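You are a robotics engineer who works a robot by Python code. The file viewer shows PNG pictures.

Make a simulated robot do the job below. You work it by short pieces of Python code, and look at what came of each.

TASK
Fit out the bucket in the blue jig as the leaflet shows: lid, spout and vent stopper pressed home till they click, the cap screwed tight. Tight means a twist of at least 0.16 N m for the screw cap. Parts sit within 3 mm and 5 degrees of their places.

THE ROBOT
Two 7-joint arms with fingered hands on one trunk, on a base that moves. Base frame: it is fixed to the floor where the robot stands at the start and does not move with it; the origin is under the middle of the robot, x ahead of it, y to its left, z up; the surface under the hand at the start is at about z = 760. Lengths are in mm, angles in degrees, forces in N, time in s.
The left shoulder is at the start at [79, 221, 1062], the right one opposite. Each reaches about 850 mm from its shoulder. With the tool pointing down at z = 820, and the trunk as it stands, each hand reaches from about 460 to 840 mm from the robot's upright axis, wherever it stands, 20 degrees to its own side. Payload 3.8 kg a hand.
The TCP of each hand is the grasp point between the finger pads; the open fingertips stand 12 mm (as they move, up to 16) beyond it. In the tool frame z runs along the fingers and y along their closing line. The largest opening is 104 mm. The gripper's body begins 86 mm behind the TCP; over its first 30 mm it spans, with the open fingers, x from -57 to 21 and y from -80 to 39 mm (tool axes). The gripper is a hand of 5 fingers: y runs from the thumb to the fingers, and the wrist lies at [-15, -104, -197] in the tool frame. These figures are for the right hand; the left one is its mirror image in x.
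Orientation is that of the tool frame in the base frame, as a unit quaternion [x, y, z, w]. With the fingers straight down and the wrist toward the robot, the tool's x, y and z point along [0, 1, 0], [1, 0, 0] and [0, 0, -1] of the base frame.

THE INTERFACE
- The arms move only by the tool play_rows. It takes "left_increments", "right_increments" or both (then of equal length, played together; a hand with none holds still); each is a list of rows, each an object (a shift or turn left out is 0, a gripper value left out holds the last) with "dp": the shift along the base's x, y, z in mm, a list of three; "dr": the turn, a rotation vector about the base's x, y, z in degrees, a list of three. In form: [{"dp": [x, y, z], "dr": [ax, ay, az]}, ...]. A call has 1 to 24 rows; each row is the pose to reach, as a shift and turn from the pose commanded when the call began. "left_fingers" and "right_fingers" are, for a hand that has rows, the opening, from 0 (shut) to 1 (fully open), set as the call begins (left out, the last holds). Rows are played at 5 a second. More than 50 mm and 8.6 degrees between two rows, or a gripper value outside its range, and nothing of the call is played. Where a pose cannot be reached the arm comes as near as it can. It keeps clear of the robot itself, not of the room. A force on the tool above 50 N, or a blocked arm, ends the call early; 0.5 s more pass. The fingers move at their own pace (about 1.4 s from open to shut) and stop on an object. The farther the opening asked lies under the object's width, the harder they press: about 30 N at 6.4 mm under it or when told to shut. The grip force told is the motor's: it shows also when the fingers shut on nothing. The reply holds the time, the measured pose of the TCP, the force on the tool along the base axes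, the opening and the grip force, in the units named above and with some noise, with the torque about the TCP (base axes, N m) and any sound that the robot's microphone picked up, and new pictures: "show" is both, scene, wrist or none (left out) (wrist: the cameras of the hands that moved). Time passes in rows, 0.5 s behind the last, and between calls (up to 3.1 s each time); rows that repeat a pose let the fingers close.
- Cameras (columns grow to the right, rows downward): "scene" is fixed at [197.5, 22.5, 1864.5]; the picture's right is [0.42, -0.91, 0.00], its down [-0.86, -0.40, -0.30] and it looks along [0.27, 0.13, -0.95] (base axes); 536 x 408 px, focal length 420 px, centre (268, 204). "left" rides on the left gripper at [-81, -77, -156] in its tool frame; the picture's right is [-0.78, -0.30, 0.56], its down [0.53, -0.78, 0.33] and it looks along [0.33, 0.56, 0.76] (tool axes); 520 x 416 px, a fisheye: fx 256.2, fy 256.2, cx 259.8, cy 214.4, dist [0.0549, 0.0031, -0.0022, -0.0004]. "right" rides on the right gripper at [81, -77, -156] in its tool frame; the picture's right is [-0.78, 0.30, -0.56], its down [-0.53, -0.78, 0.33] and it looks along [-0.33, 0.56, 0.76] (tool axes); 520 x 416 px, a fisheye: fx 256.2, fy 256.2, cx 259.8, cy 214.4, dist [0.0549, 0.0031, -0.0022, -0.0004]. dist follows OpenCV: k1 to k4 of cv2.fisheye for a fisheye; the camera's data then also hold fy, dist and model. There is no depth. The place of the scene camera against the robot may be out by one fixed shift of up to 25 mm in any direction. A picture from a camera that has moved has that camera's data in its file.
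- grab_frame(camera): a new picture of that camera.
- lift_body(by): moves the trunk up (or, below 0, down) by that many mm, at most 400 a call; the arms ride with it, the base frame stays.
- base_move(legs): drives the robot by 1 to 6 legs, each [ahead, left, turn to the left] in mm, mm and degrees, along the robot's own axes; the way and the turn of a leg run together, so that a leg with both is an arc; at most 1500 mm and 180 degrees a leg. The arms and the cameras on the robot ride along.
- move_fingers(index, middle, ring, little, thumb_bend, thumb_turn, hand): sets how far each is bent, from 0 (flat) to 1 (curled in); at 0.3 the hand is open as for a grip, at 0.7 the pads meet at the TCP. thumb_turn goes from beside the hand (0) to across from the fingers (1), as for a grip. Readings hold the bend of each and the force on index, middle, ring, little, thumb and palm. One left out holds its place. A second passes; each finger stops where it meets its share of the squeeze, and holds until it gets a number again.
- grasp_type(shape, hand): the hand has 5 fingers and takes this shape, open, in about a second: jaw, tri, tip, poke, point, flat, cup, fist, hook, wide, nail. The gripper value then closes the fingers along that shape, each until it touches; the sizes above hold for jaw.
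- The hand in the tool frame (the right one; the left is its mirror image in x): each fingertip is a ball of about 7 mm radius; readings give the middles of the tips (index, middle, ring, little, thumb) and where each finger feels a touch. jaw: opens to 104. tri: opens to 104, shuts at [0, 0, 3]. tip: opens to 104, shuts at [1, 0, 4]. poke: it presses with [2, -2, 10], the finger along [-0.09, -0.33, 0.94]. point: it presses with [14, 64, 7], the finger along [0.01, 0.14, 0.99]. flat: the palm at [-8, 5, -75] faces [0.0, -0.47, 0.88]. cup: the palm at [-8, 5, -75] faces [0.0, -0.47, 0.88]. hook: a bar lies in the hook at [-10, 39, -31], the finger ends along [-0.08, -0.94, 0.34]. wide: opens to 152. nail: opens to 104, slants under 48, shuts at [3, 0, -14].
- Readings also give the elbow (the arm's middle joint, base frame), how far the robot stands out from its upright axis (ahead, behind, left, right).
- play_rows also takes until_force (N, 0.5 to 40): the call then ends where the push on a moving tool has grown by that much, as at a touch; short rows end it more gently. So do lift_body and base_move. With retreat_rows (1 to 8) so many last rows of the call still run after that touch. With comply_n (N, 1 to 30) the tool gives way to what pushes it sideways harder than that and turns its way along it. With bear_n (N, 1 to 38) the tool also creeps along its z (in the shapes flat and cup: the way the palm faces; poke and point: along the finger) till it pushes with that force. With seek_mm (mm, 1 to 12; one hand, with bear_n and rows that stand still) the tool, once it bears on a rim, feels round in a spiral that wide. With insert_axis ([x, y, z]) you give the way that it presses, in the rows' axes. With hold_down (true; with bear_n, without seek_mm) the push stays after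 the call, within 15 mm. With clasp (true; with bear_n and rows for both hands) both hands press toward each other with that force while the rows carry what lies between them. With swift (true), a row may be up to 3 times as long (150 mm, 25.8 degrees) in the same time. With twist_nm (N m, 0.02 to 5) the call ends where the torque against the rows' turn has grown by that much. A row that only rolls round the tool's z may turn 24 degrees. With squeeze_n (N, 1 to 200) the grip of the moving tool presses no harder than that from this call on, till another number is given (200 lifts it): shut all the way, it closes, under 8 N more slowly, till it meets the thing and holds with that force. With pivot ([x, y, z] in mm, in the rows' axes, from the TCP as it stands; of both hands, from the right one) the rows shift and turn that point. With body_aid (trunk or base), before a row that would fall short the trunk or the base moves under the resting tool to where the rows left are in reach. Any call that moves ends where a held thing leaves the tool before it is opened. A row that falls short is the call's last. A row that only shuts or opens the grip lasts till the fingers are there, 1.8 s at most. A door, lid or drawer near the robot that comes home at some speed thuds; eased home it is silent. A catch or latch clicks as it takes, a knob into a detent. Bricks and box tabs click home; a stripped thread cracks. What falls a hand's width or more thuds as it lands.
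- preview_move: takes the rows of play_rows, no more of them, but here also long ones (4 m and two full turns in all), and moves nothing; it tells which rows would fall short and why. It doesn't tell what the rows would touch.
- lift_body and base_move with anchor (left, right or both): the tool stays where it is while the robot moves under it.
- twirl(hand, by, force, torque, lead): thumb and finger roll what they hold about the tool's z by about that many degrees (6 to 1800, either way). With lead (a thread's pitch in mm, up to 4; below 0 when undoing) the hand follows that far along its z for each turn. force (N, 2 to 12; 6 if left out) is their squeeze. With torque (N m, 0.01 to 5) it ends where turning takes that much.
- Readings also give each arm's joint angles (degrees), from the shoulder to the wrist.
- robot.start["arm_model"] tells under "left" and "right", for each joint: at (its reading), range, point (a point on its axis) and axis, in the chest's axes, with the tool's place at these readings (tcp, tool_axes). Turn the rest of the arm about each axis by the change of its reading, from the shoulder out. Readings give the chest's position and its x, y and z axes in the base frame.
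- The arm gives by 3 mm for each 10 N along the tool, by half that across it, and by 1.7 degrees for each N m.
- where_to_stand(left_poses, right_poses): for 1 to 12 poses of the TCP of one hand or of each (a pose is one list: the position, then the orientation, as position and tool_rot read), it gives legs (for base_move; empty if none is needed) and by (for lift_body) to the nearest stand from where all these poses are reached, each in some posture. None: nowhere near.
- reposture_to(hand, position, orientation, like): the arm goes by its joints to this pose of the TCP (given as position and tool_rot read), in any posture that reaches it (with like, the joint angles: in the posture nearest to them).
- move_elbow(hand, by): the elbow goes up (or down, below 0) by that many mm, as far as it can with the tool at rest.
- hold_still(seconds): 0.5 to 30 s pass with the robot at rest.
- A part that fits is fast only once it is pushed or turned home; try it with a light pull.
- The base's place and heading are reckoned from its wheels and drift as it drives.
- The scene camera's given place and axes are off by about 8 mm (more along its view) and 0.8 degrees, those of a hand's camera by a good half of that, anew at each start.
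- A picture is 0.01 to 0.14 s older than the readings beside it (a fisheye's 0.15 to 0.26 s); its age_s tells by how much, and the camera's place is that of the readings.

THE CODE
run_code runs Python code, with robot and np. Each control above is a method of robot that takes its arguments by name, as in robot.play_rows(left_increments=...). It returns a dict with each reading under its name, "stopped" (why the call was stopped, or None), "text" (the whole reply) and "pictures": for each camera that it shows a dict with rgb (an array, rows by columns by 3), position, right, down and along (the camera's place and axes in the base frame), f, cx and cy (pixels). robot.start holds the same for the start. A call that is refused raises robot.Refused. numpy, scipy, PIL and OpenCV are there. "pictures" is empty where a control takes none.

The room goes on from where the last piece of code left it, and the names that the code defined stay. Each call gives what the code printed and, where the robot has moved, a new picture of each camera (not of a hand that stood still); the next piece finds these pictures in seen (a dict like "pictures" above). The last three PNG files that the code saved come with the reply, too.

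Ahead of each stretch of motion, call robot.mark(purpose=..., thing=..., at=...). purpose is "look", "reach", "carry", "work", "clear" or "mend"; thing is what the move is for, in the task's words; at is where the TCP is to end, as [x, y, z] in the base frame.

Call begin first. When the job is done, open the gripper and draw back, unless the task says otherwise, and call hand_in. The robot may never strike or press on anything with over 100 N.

Request:
begin()

```text
The code runs in /workdir/runs/start0.
time_s: 0.0
left_position: [446.2, 335.0, 1112.5]
left_tool_rot: [0.708, 0.707, 0.0, 0.0]
left_force: [0.4, -0.6, -0.7]
left_ft_torque: [0.01, 0.04, -0.04]
left_gripper_width: 103.7
left_grip_force: 0.0
left_shape: jaw
left_bend: [0.3, 0.3, 0.3, 0.3, 0.3, 0.97]
left_finger forces: [0.0, 0.1, 0.1, 0.0, 0.0, 0.0]
left_fingertips: [[-6.1, 57.9, 3.5], [11.1, 58.5, 4.0], [27.9, 60.2, -0.2], [43.7, 57.8, -18.8], [-0.6, -59.4, 1.3]]
left_joint angles: [81.8, 65.9, -14.1, 115.4, 78.1, -115.2, 32.1]
left_elbow: [208.0, 485.2, 1041.3]
right_position: [606.5, -28.0, 1092.1]
right_tool_rot: [0.707, 0.707, 0.001, 0.0]
right_force: [-0.3, 0.0, -0.1]
right_ft_torque: [0.02, -0.02, -0.03]
right_gripper_width: 103.6
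right_grip_force: 0.0
right_shape: jaw
right_bend: [0.3, 0.3, 0.3, 0.3, 0.3, 0.97]
right_finger forces: [0.1, 0.0, 0.1, 0.1, 0.0, 0.1]
right_fingertips: [[5.1, 57.6, 3.3], [-10.9, 59.0, 4.4], [-28.2, 58.9, 0.3], [-42.8, 57.0, -19.2], [-0.3, -59.0, 1.9]]
right_joint angles: [116.0, 19.4, -67.1, 80.6, -115.8, 98.9, -125.6]
right_elbow: [357.7, -290.5, 1135.3]
trunk travel left (down, up): [-150.0, 306.0]
robot x, y, heading: [0.2, 0.4, -0.2]
stands out: [682.0, 316.0, 562.0, 369.0]
chest position: [41.0, -0.5, 1071.1]
chest axes: [[0.97, 0.0, -0.243], [0.0, 1.0, -0.0001], [0.243, 0.0001, 0.97]]
at 0 s; pictures: scene, right, left
```

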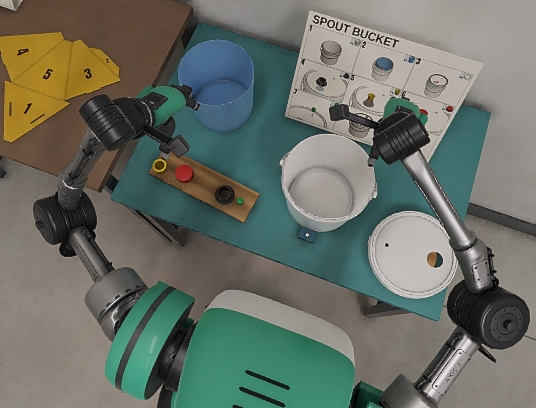

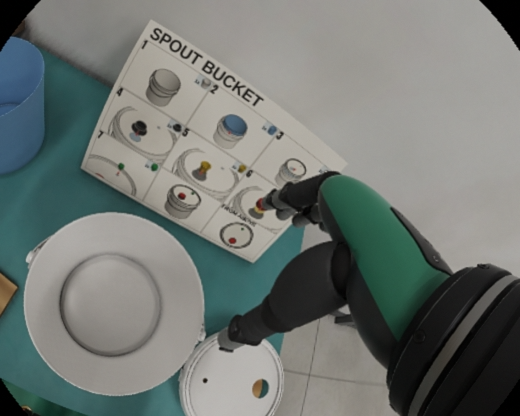

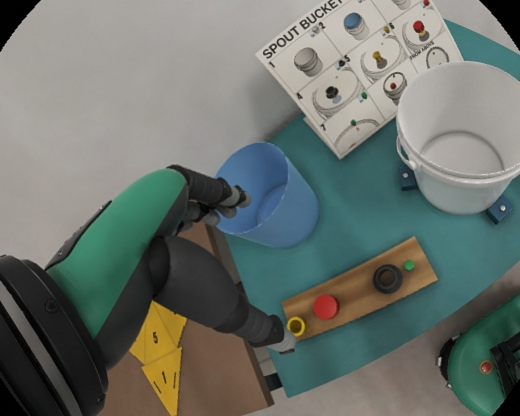

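```python
from PIL import Image
import cv2, os
print(os.getcwd())
print(robot.start.keys())
P=robot.start['pictures']
for k,v in P.items():
    print(k,{a:(b if a!='rgb' else b.shape) for a,b in v.items()})
def crop(pic,box,s,name):
    im=Image.fromarray(pic['rgb'] if isinstance(pic,dict) else pic).crop(box)
    im=im.resize((int(im.width*s),int(im.height*s)),Image.LANCZOS); im.save(name); return name
crop(P['right'],(70,10,360,275),4,'a.png')
crop(P['left'],(245,0,475,170),5,'b.png')
crop(P['scene'],(270,0,500,170),5,'c.png')
print(robot.start['arm_model'])
```

```text
/workdir/runs/start0
dict_keys(['stopped', 'text', 'time_s', 'left_position', 'left_tool_rot', 'left_force', 'left_ft_torque', 'left_gripper_width', 'left_grip_force', 'left_shape', 'left_bend', 'left_finger forces', 'left_fingertips', 'left_joint angles', 'left_elbow', 'right_position', 'right_tool_rot', 'right_force', 'right_ft_torque', 'right_gripper_width', 'right_grip_force', 'right_shape', 'right_bend', 'right_finger forces', 'right_fingertips', 'right_joint angles', 'right_elbow', 'trunk travel left (down, up)', 'robot x, y, heading', 'stands out', 'chest position', 'chest axes', 'pictures', 'arm_model'])
scene {'position': array([ 197.5,   22.5, 1864.5]), 'right': array([ 0.4226, -0.9063,  0.    ]), 'down': array([-0.8646, -0.4032, -0.2999]), 'along': array([ 0.2718,  0.1268, -0.954 ]), 'f': 420.5, 'cx': 268.0, 'cy': 204.0, 'age_s': 0.037, 'rgb': (408, 536, 3)}
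right {'position': array([ 528.3,   52.7, 1248.6]), 'right': array([ 0.2971, -0.7757,  0.5567]), 'down': array([-0.7772, -0.5352, -0.3309]), 'along': array([ 0.5548, -0.3343, -0.7619]), 'f': 256.2, 'cx': 259.8, 'cy': 214.4, 'fy': 256.2, 'dist': array([ 0.0549,  0.0031, -0.0022, -0.0004]), 'model': 'fisheye', 'age_s': 0.217, 'rgb': (416, 520, 3)}
left {'position': array([ 367.3,  255. , 1268.2]), 'right': array([-0.2968, -0.7756, -0.5571]), 'down': array([-0.7762,  0.5358, -0.3323]), 'along': array([ 0.5561,  0.3338, -0.7611]), 'f': 256.2, 'cx': 259.8, 'cy': 214.4, 'fy': 256.2, 'dist': array([ 0.0549,  0.0031, -0.0022, -0.0004]), 'model': 'fisheye', 'age_s': 0.183, 'rgb': (416, 520, 3)}
{'left': {'at': [81.76, 65.91, -14.09, 115.39, 78.08, -115.17, 32.11], 'range': [[-66.0, 170.0], [-23.0, 147.0], [-147.0, 147.0], [2.0, 144.0], [-164.0, 164.0], [-115.0, 115.0], [-172.0, 172.0]], 'point': [[39.6, 152.0, 0.2], [39.6, 221.0, 0.2], [75.0, 301.0, -4.9], [168.2, 484.6, 10.6], [199.4, 457.3, 111.5], [233.0, 349.9, 304.1], [275.8, 350.0, 269.5]], 'axis': [[0.0, -1.0, -0.0001], [0.1431, -0.0001, 0.9897], [-0.404, -0.9129, 0.0583], [0.8415, -0.3959, -0.3677], [-0.1509, 0.4812, -0.8635], [-0.3338, -0.847, -0.4137], [-0.778, -0.0003, 0.6283]], 'slides': [False, False, False, False, False, False, False], 'tcp': [382.3, 335.0, 138.1], 'tool_axes': [[-0.0002, 1.0, 0.0002], [0.97, 0.0001, 0.2432], [0.2432, 0.0003, -0.97]]}, 'right': {'at': [115.99, 19.4, -67.1, 80.63, -115.83, 98.91, -125.6], 'range': [[-66.0, 170.0], [-23.0, 147.0], [-147.0, 147.0], [2.0, 144.0], [-164.0, 164.0], [-115.0, 115.0], [-172.0, 172.0]], 'point': [[39.6, -152.2, 0.2], [39.6, -221.2, 0.2], [113.9, -250.3, 36.4], [290.2, -292.5, 135.3], [339.8, -222.1, 202.2], [393.5, -42.9, 323.7], [436.3, -42.9, 289.1]], 'axis':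 [[0.0, -1.0, -0.0001], [0.4385, 0.0001, -0.8987], [0.8477, -0.3321, 0.4136], [-0.5201, -0.3672, 0.7712], [0.2409, 0.8032, 0.5449], [-0.511, 0.5822, -0.6323], [0.7779, 0.0002, -0.6284]], 'slides': [False, False, False, False, False, False, False], 'tcp': [542.7, -27.9, 157.8], 'tool_axes': [[-0.0001, 1.0, 0.0002], [0.97, 0.0, 0.243], [0.243, 0.0002, -0.97]]}}
at 0 s; pictures: a.png, b.png, c.png
```

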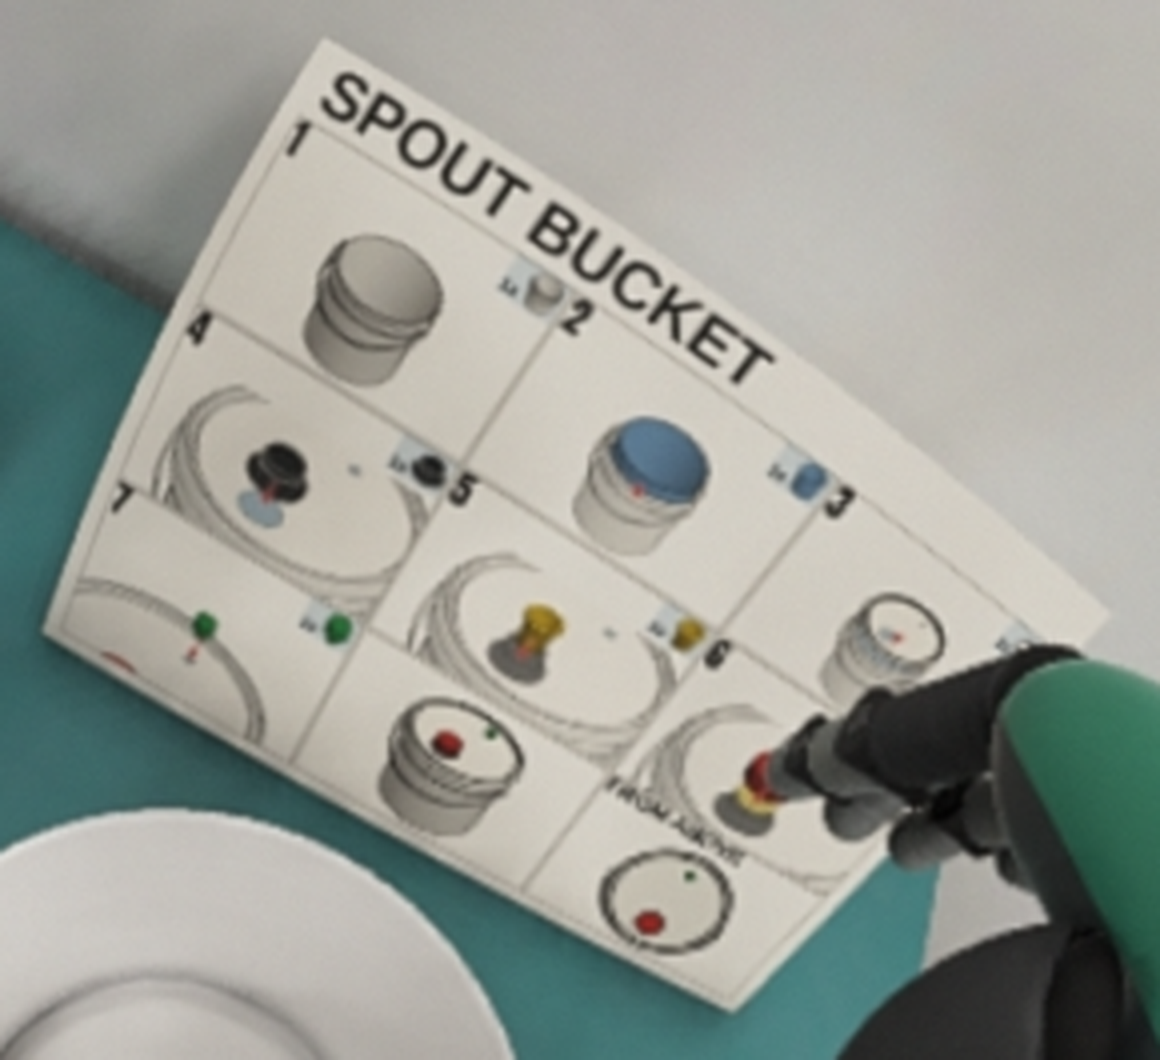

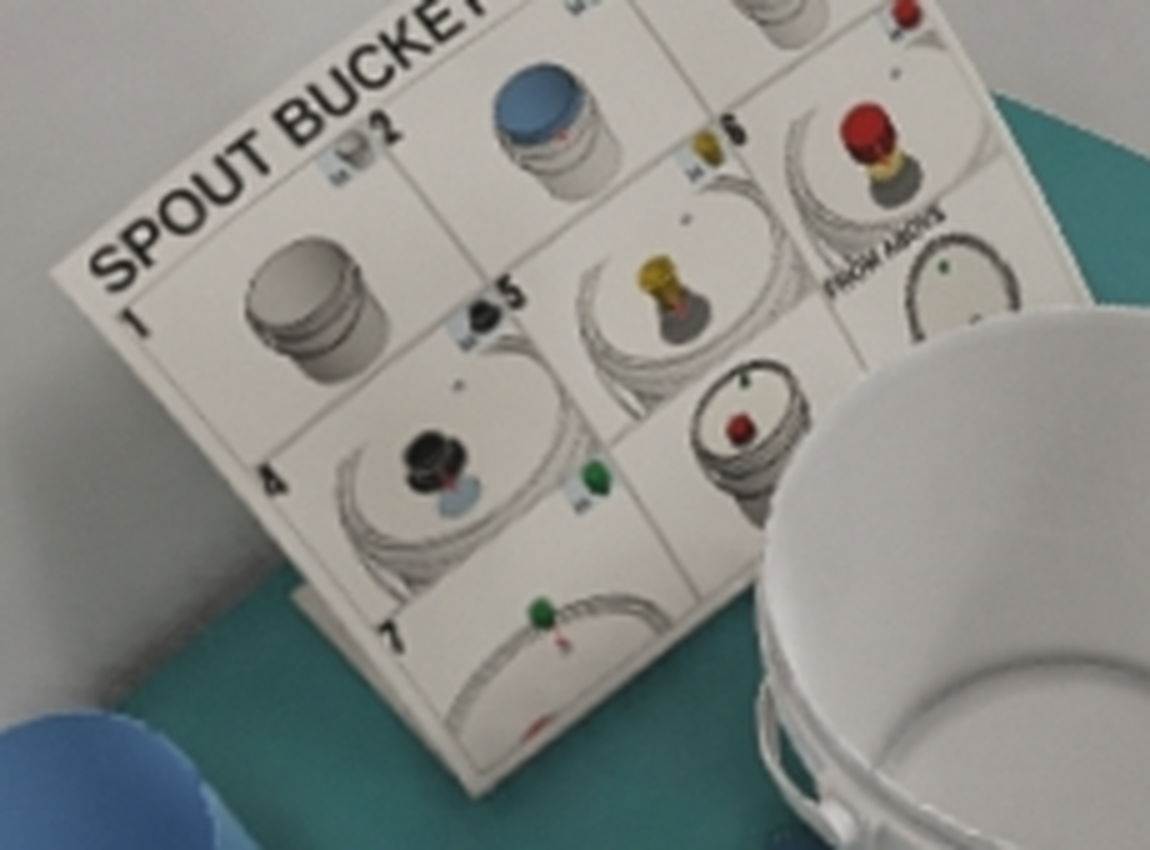

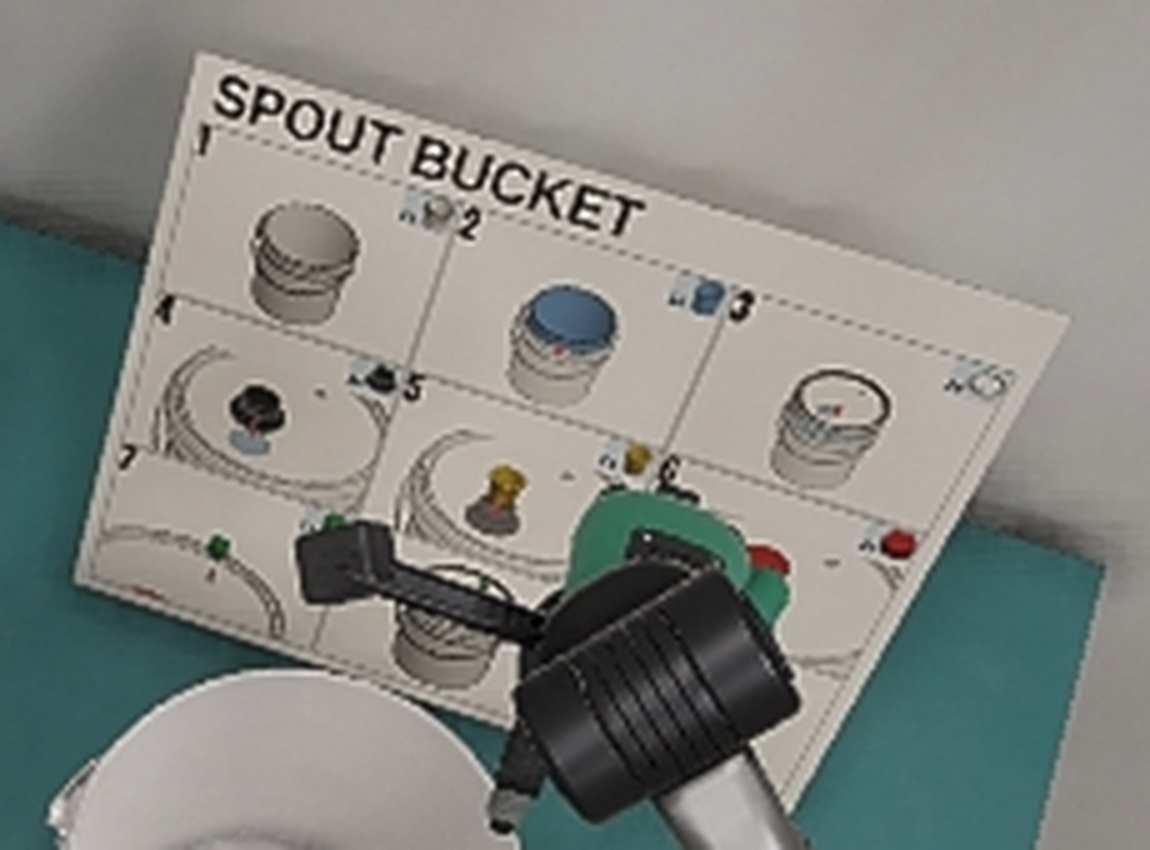

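```python
def grab(cam,n=6):
    fr=[robot.grab_frame(camera=cam)['pictures'][cam] for i in range(n)]
    p=dict(fr[-1]); p['f32']=np.mean([f['rgb'].astype(np.float32) for f in fr],0)
    p['rgb']=np.clip(p['f32']+.5,0,255).astype(np.uint8)
    for k in ['position','right','down','along']:
        p[k]=np.mean([f[k] for f in fr],0)
    return p
S0=grab('scene',12);R0=grab('right',12);L0=grab('left',12)
def ray(p,uv):
    uv=np.atleast_2d(np.array(uv,float))
    x=(uv[:,0]-p['cx'])/p['f']; y=(uv[:,1]-p['cy'])/p.get('fy',p['f'])
    if p.get('model')=='fisheye':
        td=np.hypot(x,y); t=td.copy(); k=p['dist']
        for i in range(20):
            t=td/(1+k[0]*t**2+k[1]*t**4+k[2]*t**6+k[3]*t**8)
        s=np.sin(t)/np.maximum(td,1e-9)
        d=np.c_[x*s,y*s,np.cos(t)]
    else:
        d=np.c_[x,y,np.ones_like(x)]
    M=np.array([p['right'],p['down'],p['along']])
    d=d@M
    return d/np.linalg.norm(d,axis=1)[:,None]
def proj(p,X):
    X=np.atleast_2d(np.array(X,float))
    M=np.array([p['right'],p['down'],p['along']])
    c=(X-p['position'])@M.T
    if p.get('model')=='fisheye':
        r=np.hypot(c[:,0],c[:,1]); t=np.arctan2(r,c[:,2]);k=p['dist']
        td=t*(1+k[0]*t**2+k[1]*t**4+k[2]*t**6+k[3]*t**8)
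        s=td/np.maximum(r,1e-9)
        return np.c_[p['cx']+p['f']*c[:,0]*s,p['cy']+p['fy']*c[:,1]*s]
    return np.c_[p['cx']+p['f']*c[:,0]/c[:,2],p['cy']+p['f']*c[:,1]/c[:,2]]
def onz(p,uv,z):
    d=ray(p,uv); t=(z-p['position'][2])/d[:,2]
    return p['position']+d*t[:,None]
def tri(*obs):
    A=np.zeros((3,3));b=np.zeros(3)
    for p,uv in obs:
        d=ray(p,uv)[0];Q=np.eye(3)-np.outer(d,d);A+=Q;b+=Q@p['position']
    X=np.linalg.solve(A,b)
    return X,[ (proj(p,X)[0]-uv).round(1) for p,uv in obs]
def plane_view(p,O,U,V,w,h):
    jj,ii=np.meshgrid(np.arange(w),np.arange(h))
    X=O+jj.reshape(-1,1)*U+ii.reshape(-1,1)*V
    uv=proj(p,X).astype(np.float32)
    return cv2.remap(p['rgb'],uv[:,0].reshape(h,w),uv[:,1].reshape(h,w),cv2.INTER_CUBIC)
crop(S0,(120,20,470,310),3.5,'a.png')
crop(L0,(200,120,520,360),4,'b.png')
crop(R0,(0,190,310,416),4,'c.png')
```

```text
at 0 s; pictures: a.png, b.png, c.png
```

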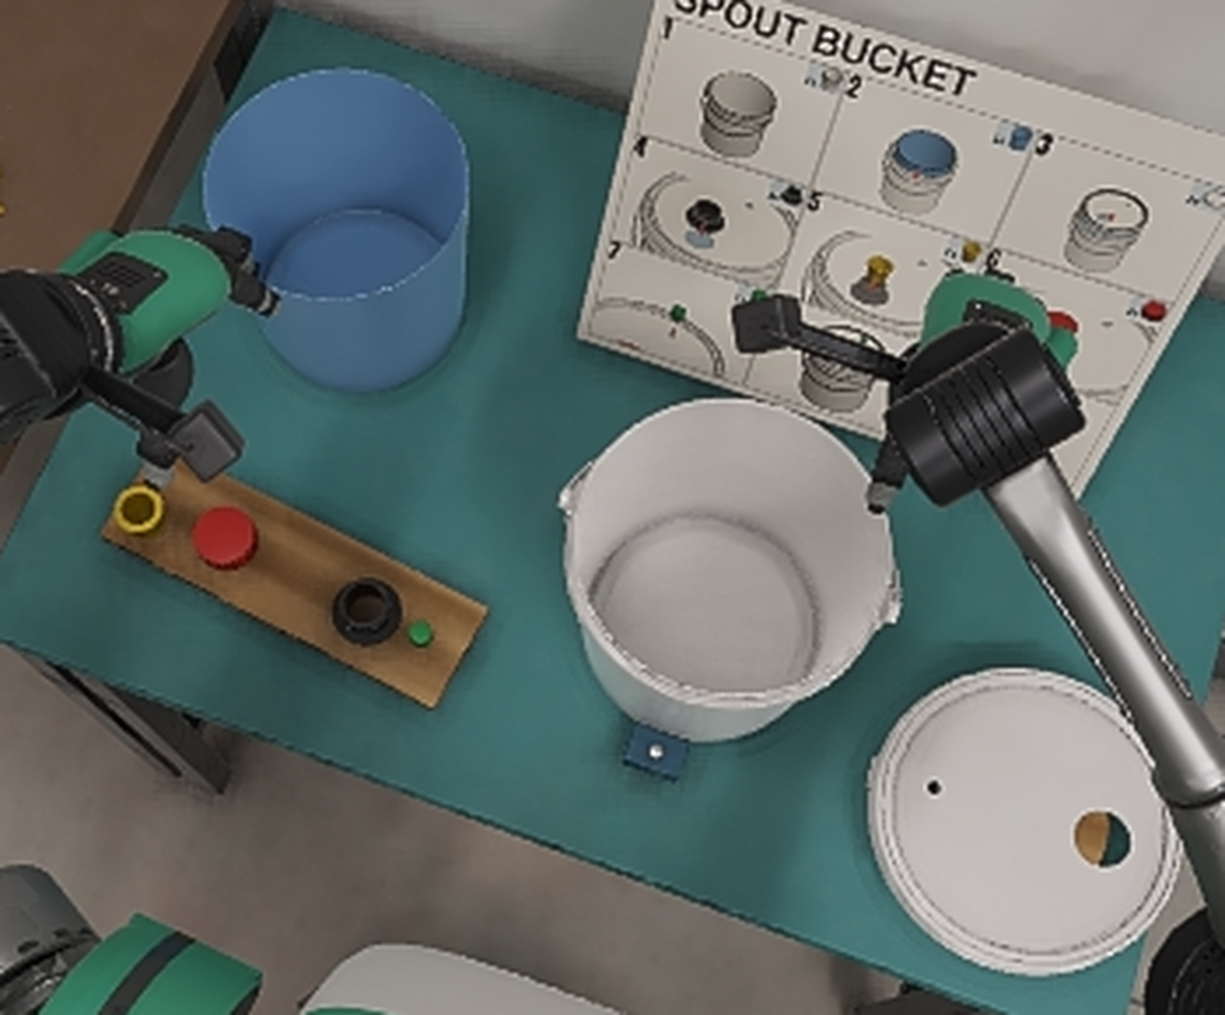

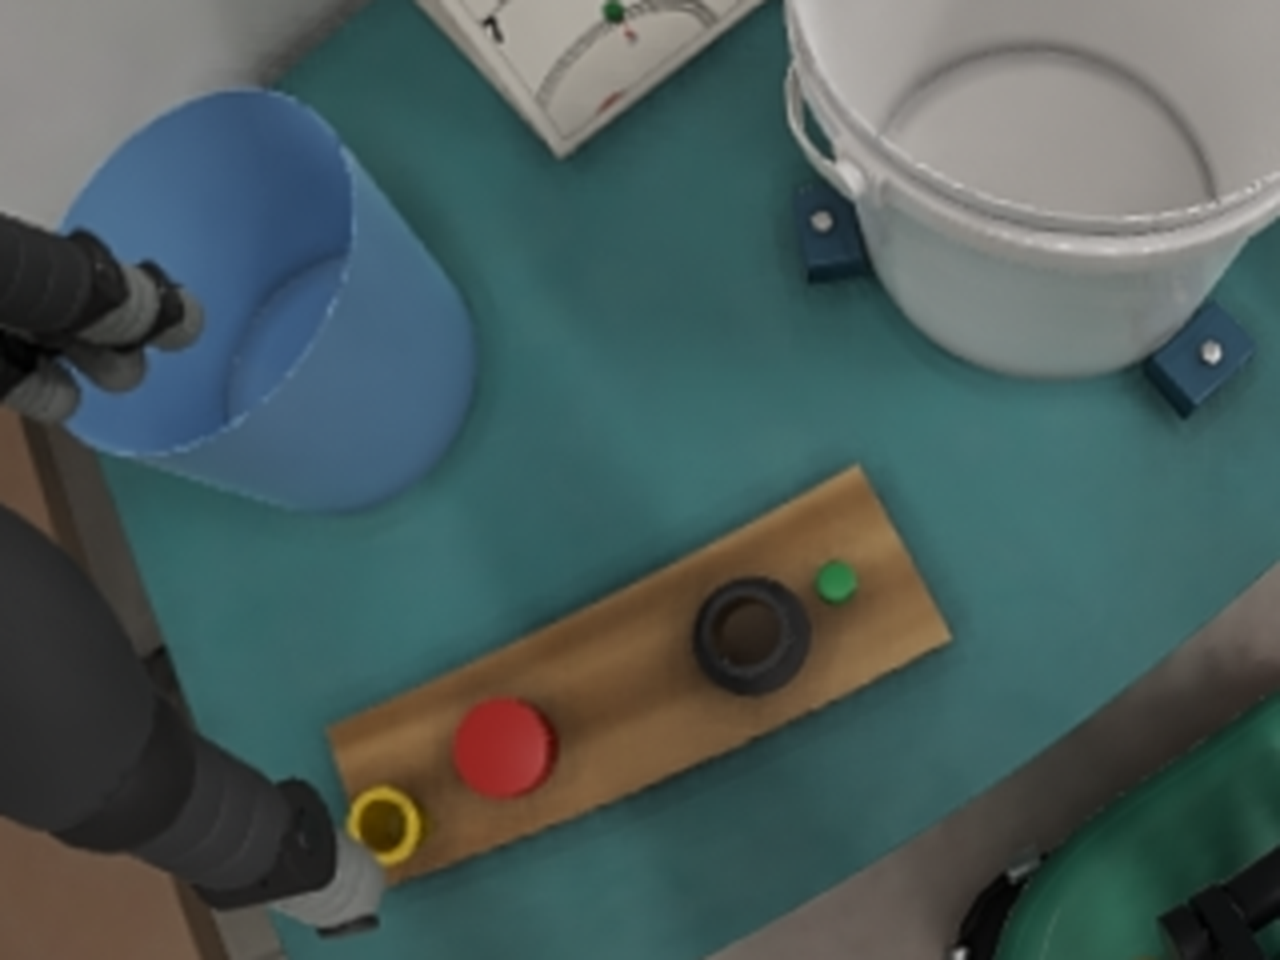

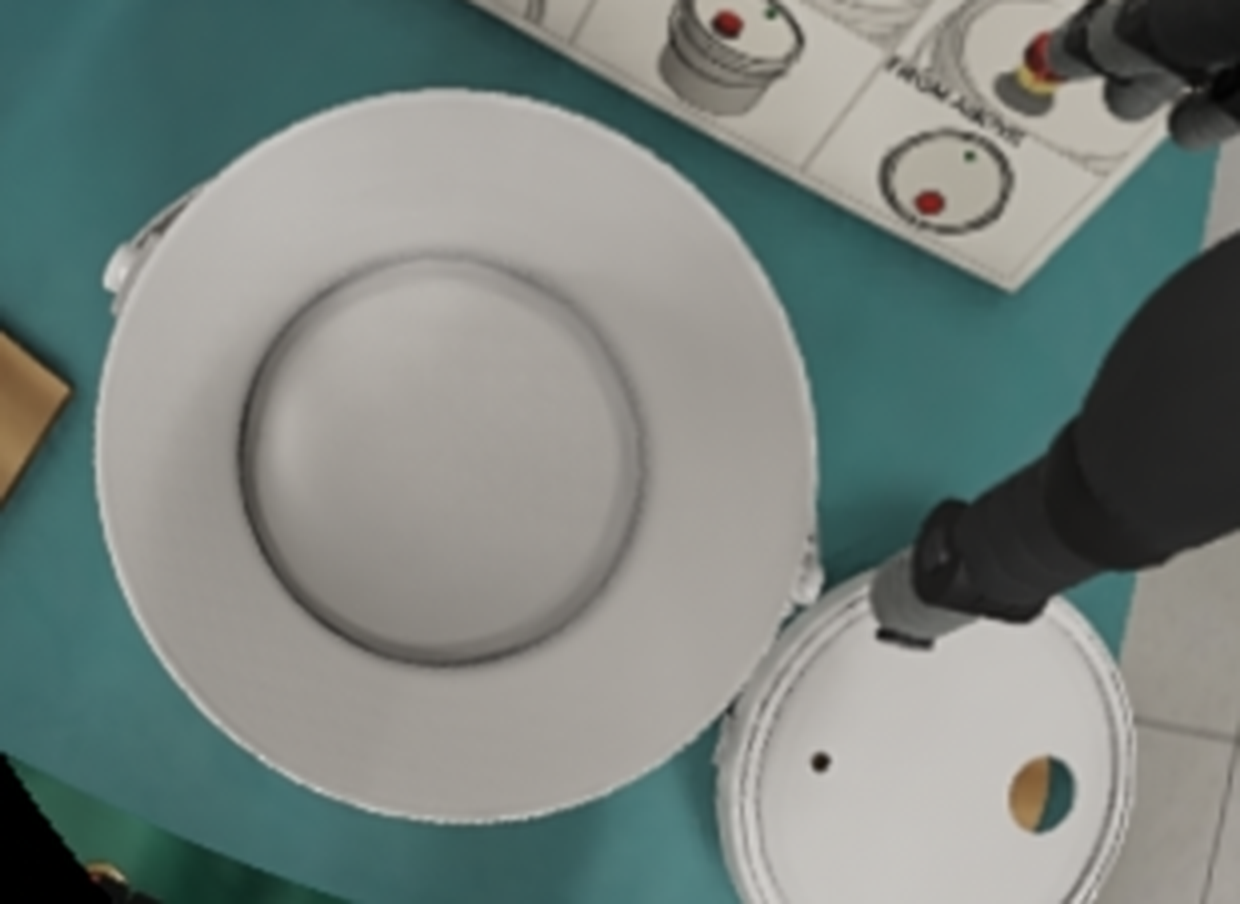

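```python
TL,e=tri((R0,(150.6,19)),(S0,(309.2,9.8)),(L0,(254.6,53.8)));print(TL,e)
TR,e=tri((R0,(347.3,163)),(S0,(483.7,63)));print(TR,e)
BL,e=tri((R0,(80.2,168)),(S0,(284.5,116)),(L0,(339.8,159.3)));print(BL,e)
U=(TR-TL);V=BL-TL;print(np.linalg.norm(U),np.linalg.norm(V))
w,h=1400,int(1400*np.linalg.norm(V)/np.linalg.norm(U))
Image.fromarray(plane_view(R0,TL,U/w,V/h,w,h)).save('a.png')
Image.fromarray(plane_view(L0,TL,U/w,V/h,w,h)).save('b.png')
Image.fromarray(plane_view(S0,TL,U/w,V/h,w,h)).save('c.png')
```

```text
[ 926.50130028  251.77854666 1008.60994781] [array([ 8.4, -4.6]), array([-0.8,  6.4]), array([-3.3,  3. ])]
[ 963.92087708 -192.1280524  1002.98428466] [array([-0.3, -8.9]), array([1.6, 7.8])]
[746.62803285 233.37566145 764.91780461] [array([ 3.9, -7.8]), array([-2.4,  9. ]), array([-2.6, -3.1])]
445.51648847688665 303.44508428799037
at 0 s; pictures: a.png, b.png, c.png
```

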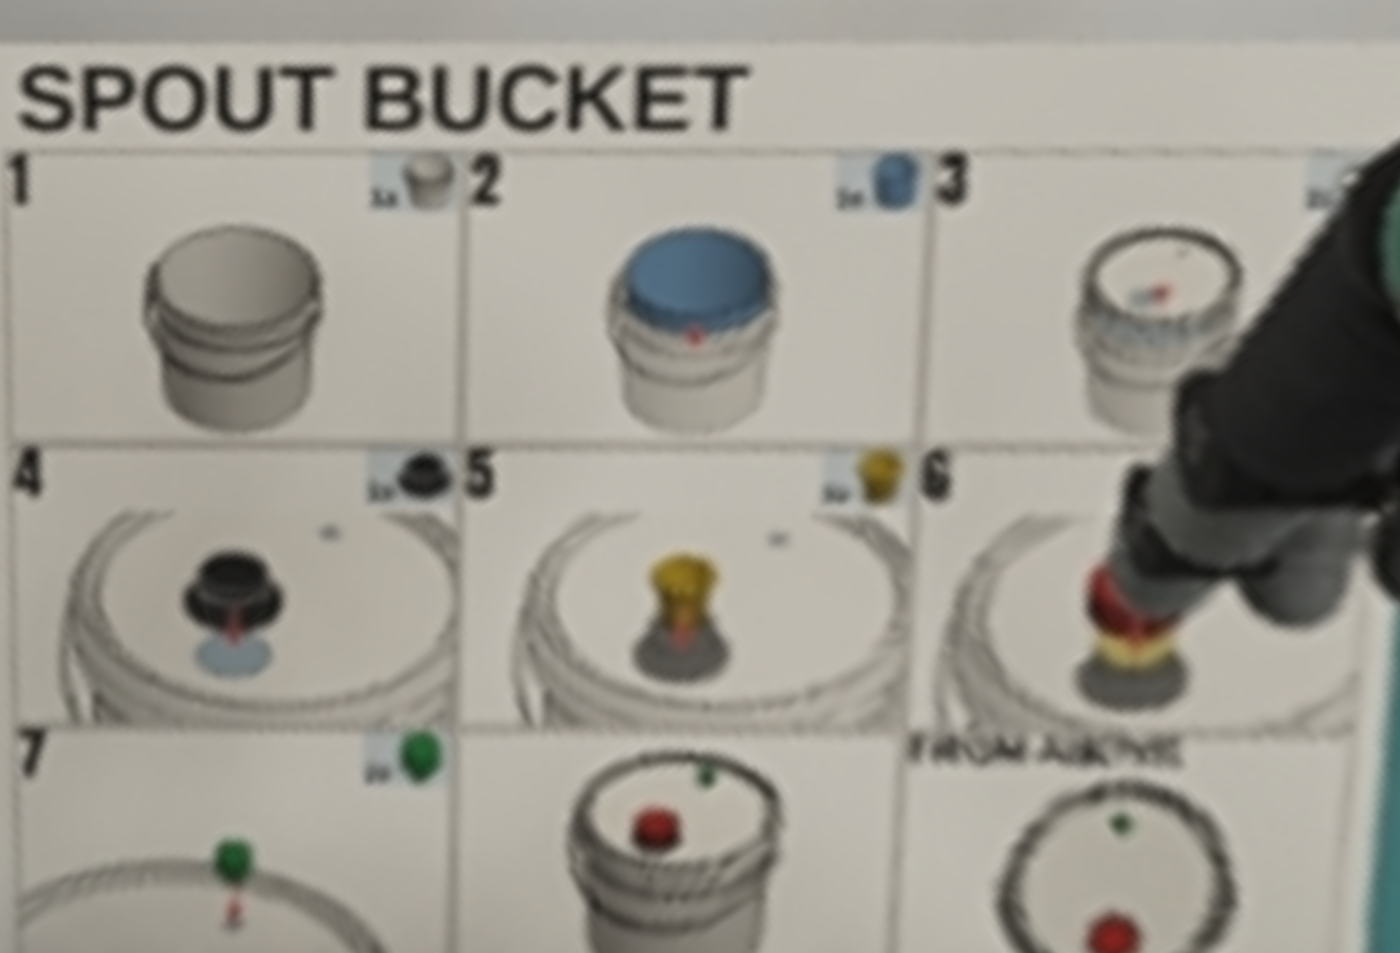

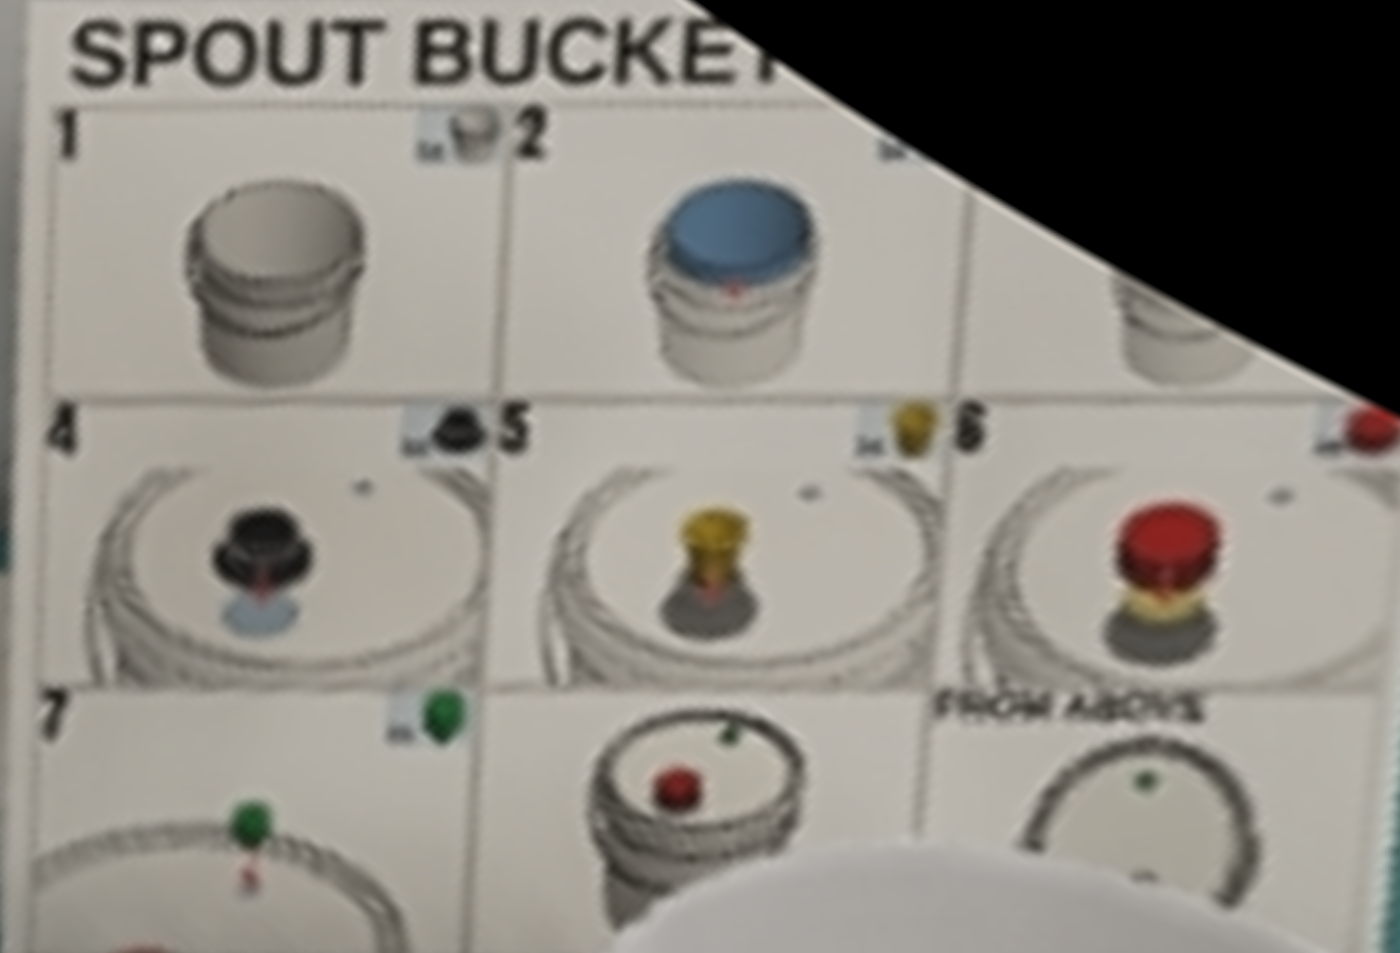

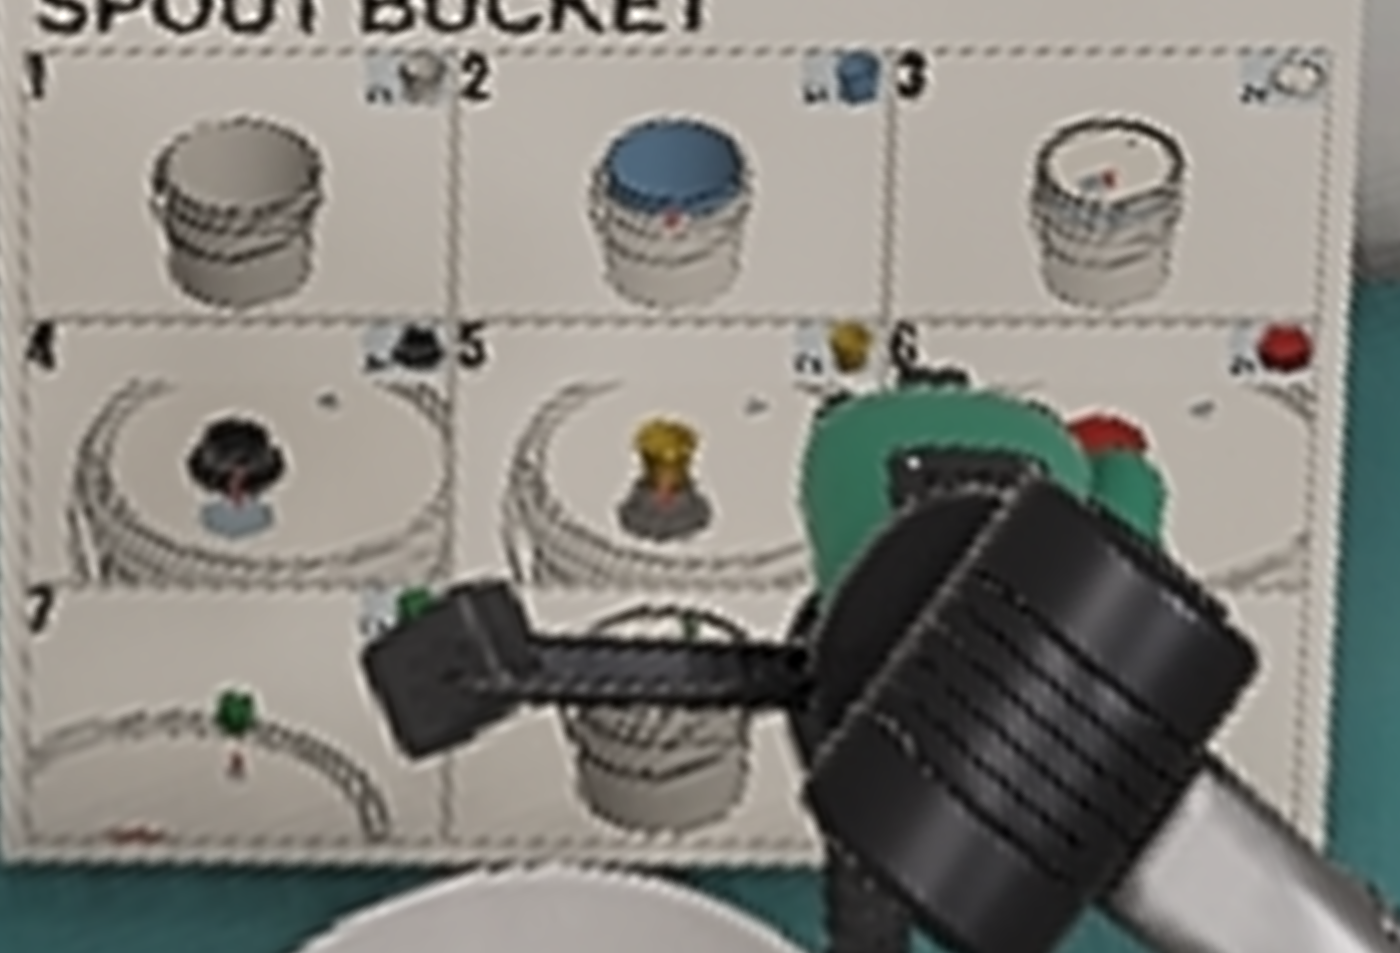

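```python
from PIL import ImageDraw
def zoom(p,box,s,name=None,grid=10,pts=None,gain=None):
    a=p['f32'] if 'f32' in p else p['rgb'].astype(np.float32)
    x0,y0,x1,y1=box
    W,H=int((x1-x0)*s),int((y1-y0)*s)
    mx,my=np.meshgrid(x0+np.arange(W,dtype=np.float32)/s,y0+np.arange(H,dtype=np.float32)/s)
    b=cv2.remap(a,mx,my,cv2.INTER_CUBIC)
    if gain is not None: b=(b-gain[0])*255/(gain[1]-gain[0])
    im=Image.fromarray(np.clip(b,0,255).astype(np.uint8));d=ImageDraw.Draw(im)
    if grid:
        for x in range(int(np.ceil(x0/grid))*grid,int(x1),grid):
            d.line([((x-x0)*s,0),((x-x0)*s,8)],fill=(255,255,0));d.text(((x-x0)*s+2,8),str(x),fill=(255,255,0))
        for y in range(int(np.ceil(y0/grid))*grid,int(y1),grid):
            d.line([(0,(y-y0)*s),(8,(y-y0)*s)],fill=(255,255,0));d.text((10,(y-y0)*s-4),str(y),fill=(255,255,0))
    if pts is not None:
        cols=[(255,0,255),(0,255,255),(255,128,0),(0,255,0),(255,255,255),(255,0,0)]
        for i,pp in enumerate(pts):
            for u,v in np.atleast_2d(pp):
                X,Y=(u-x0)*s,(v-y0)*s; d.ellipse([X-1,Y-1,X+1,Y+1],fill=cols[i%6])
    if name: im.save(name)
    return im
zoom(S0,(360,200,470,310),10,'a.png')
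zoom(R0,(170,320,295,416),10,'b.png',gain=(60,220))
zoom(S0,(140,140,270,230),10,'c.png')
```

```text
at 0 s; pictures: a.png, b.png, c.png
```

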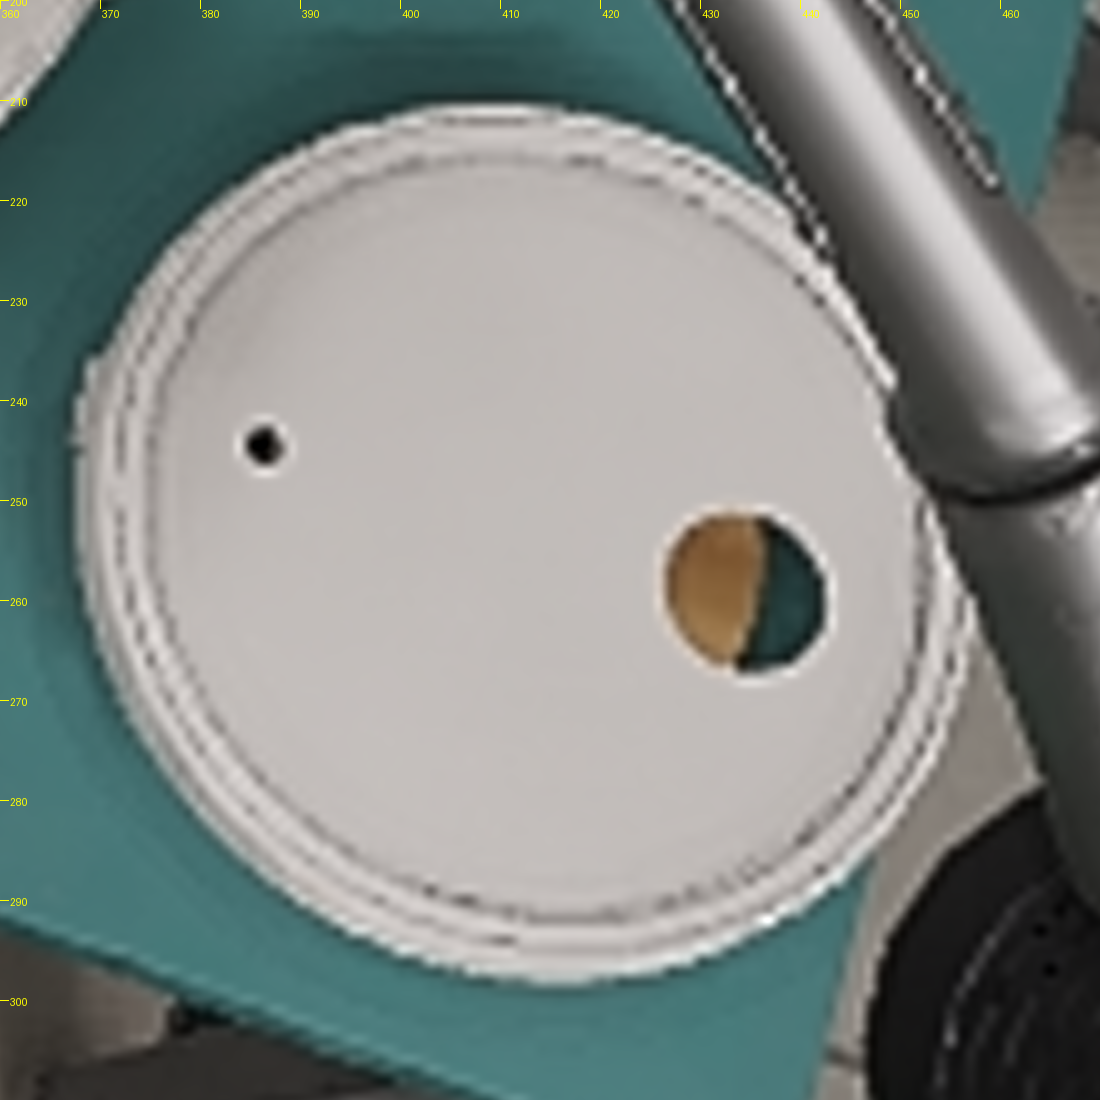

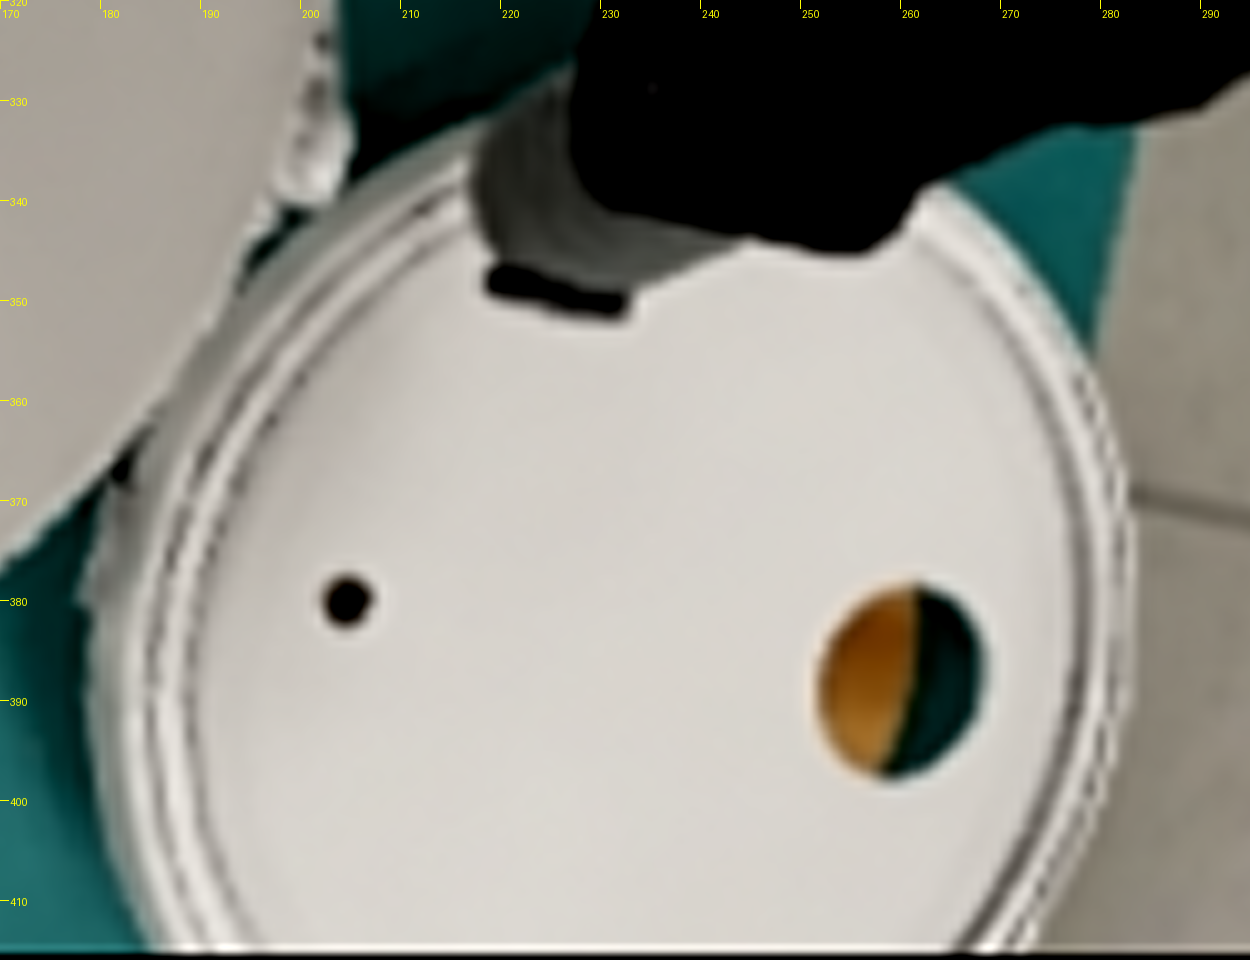

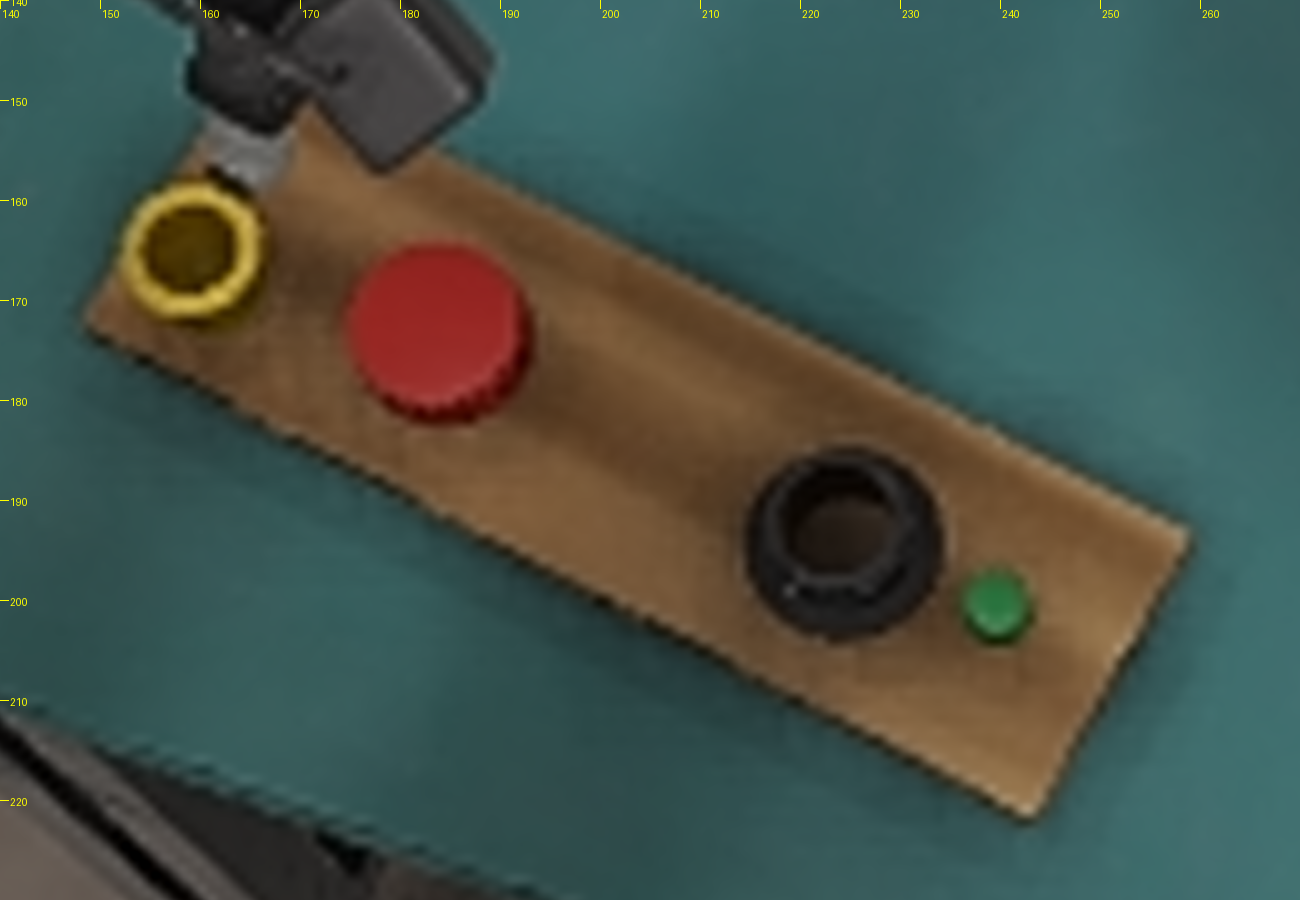

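```python
zoom(L0,(270,225,450,350),7,'a.png')
zoom(L0,(385,50,520,235),7,'b.png')
zoom(S0,(270,125,390,250),9,'c.png')
```

```text
at 0 s; pictures: a.png, b.png, c.png
```

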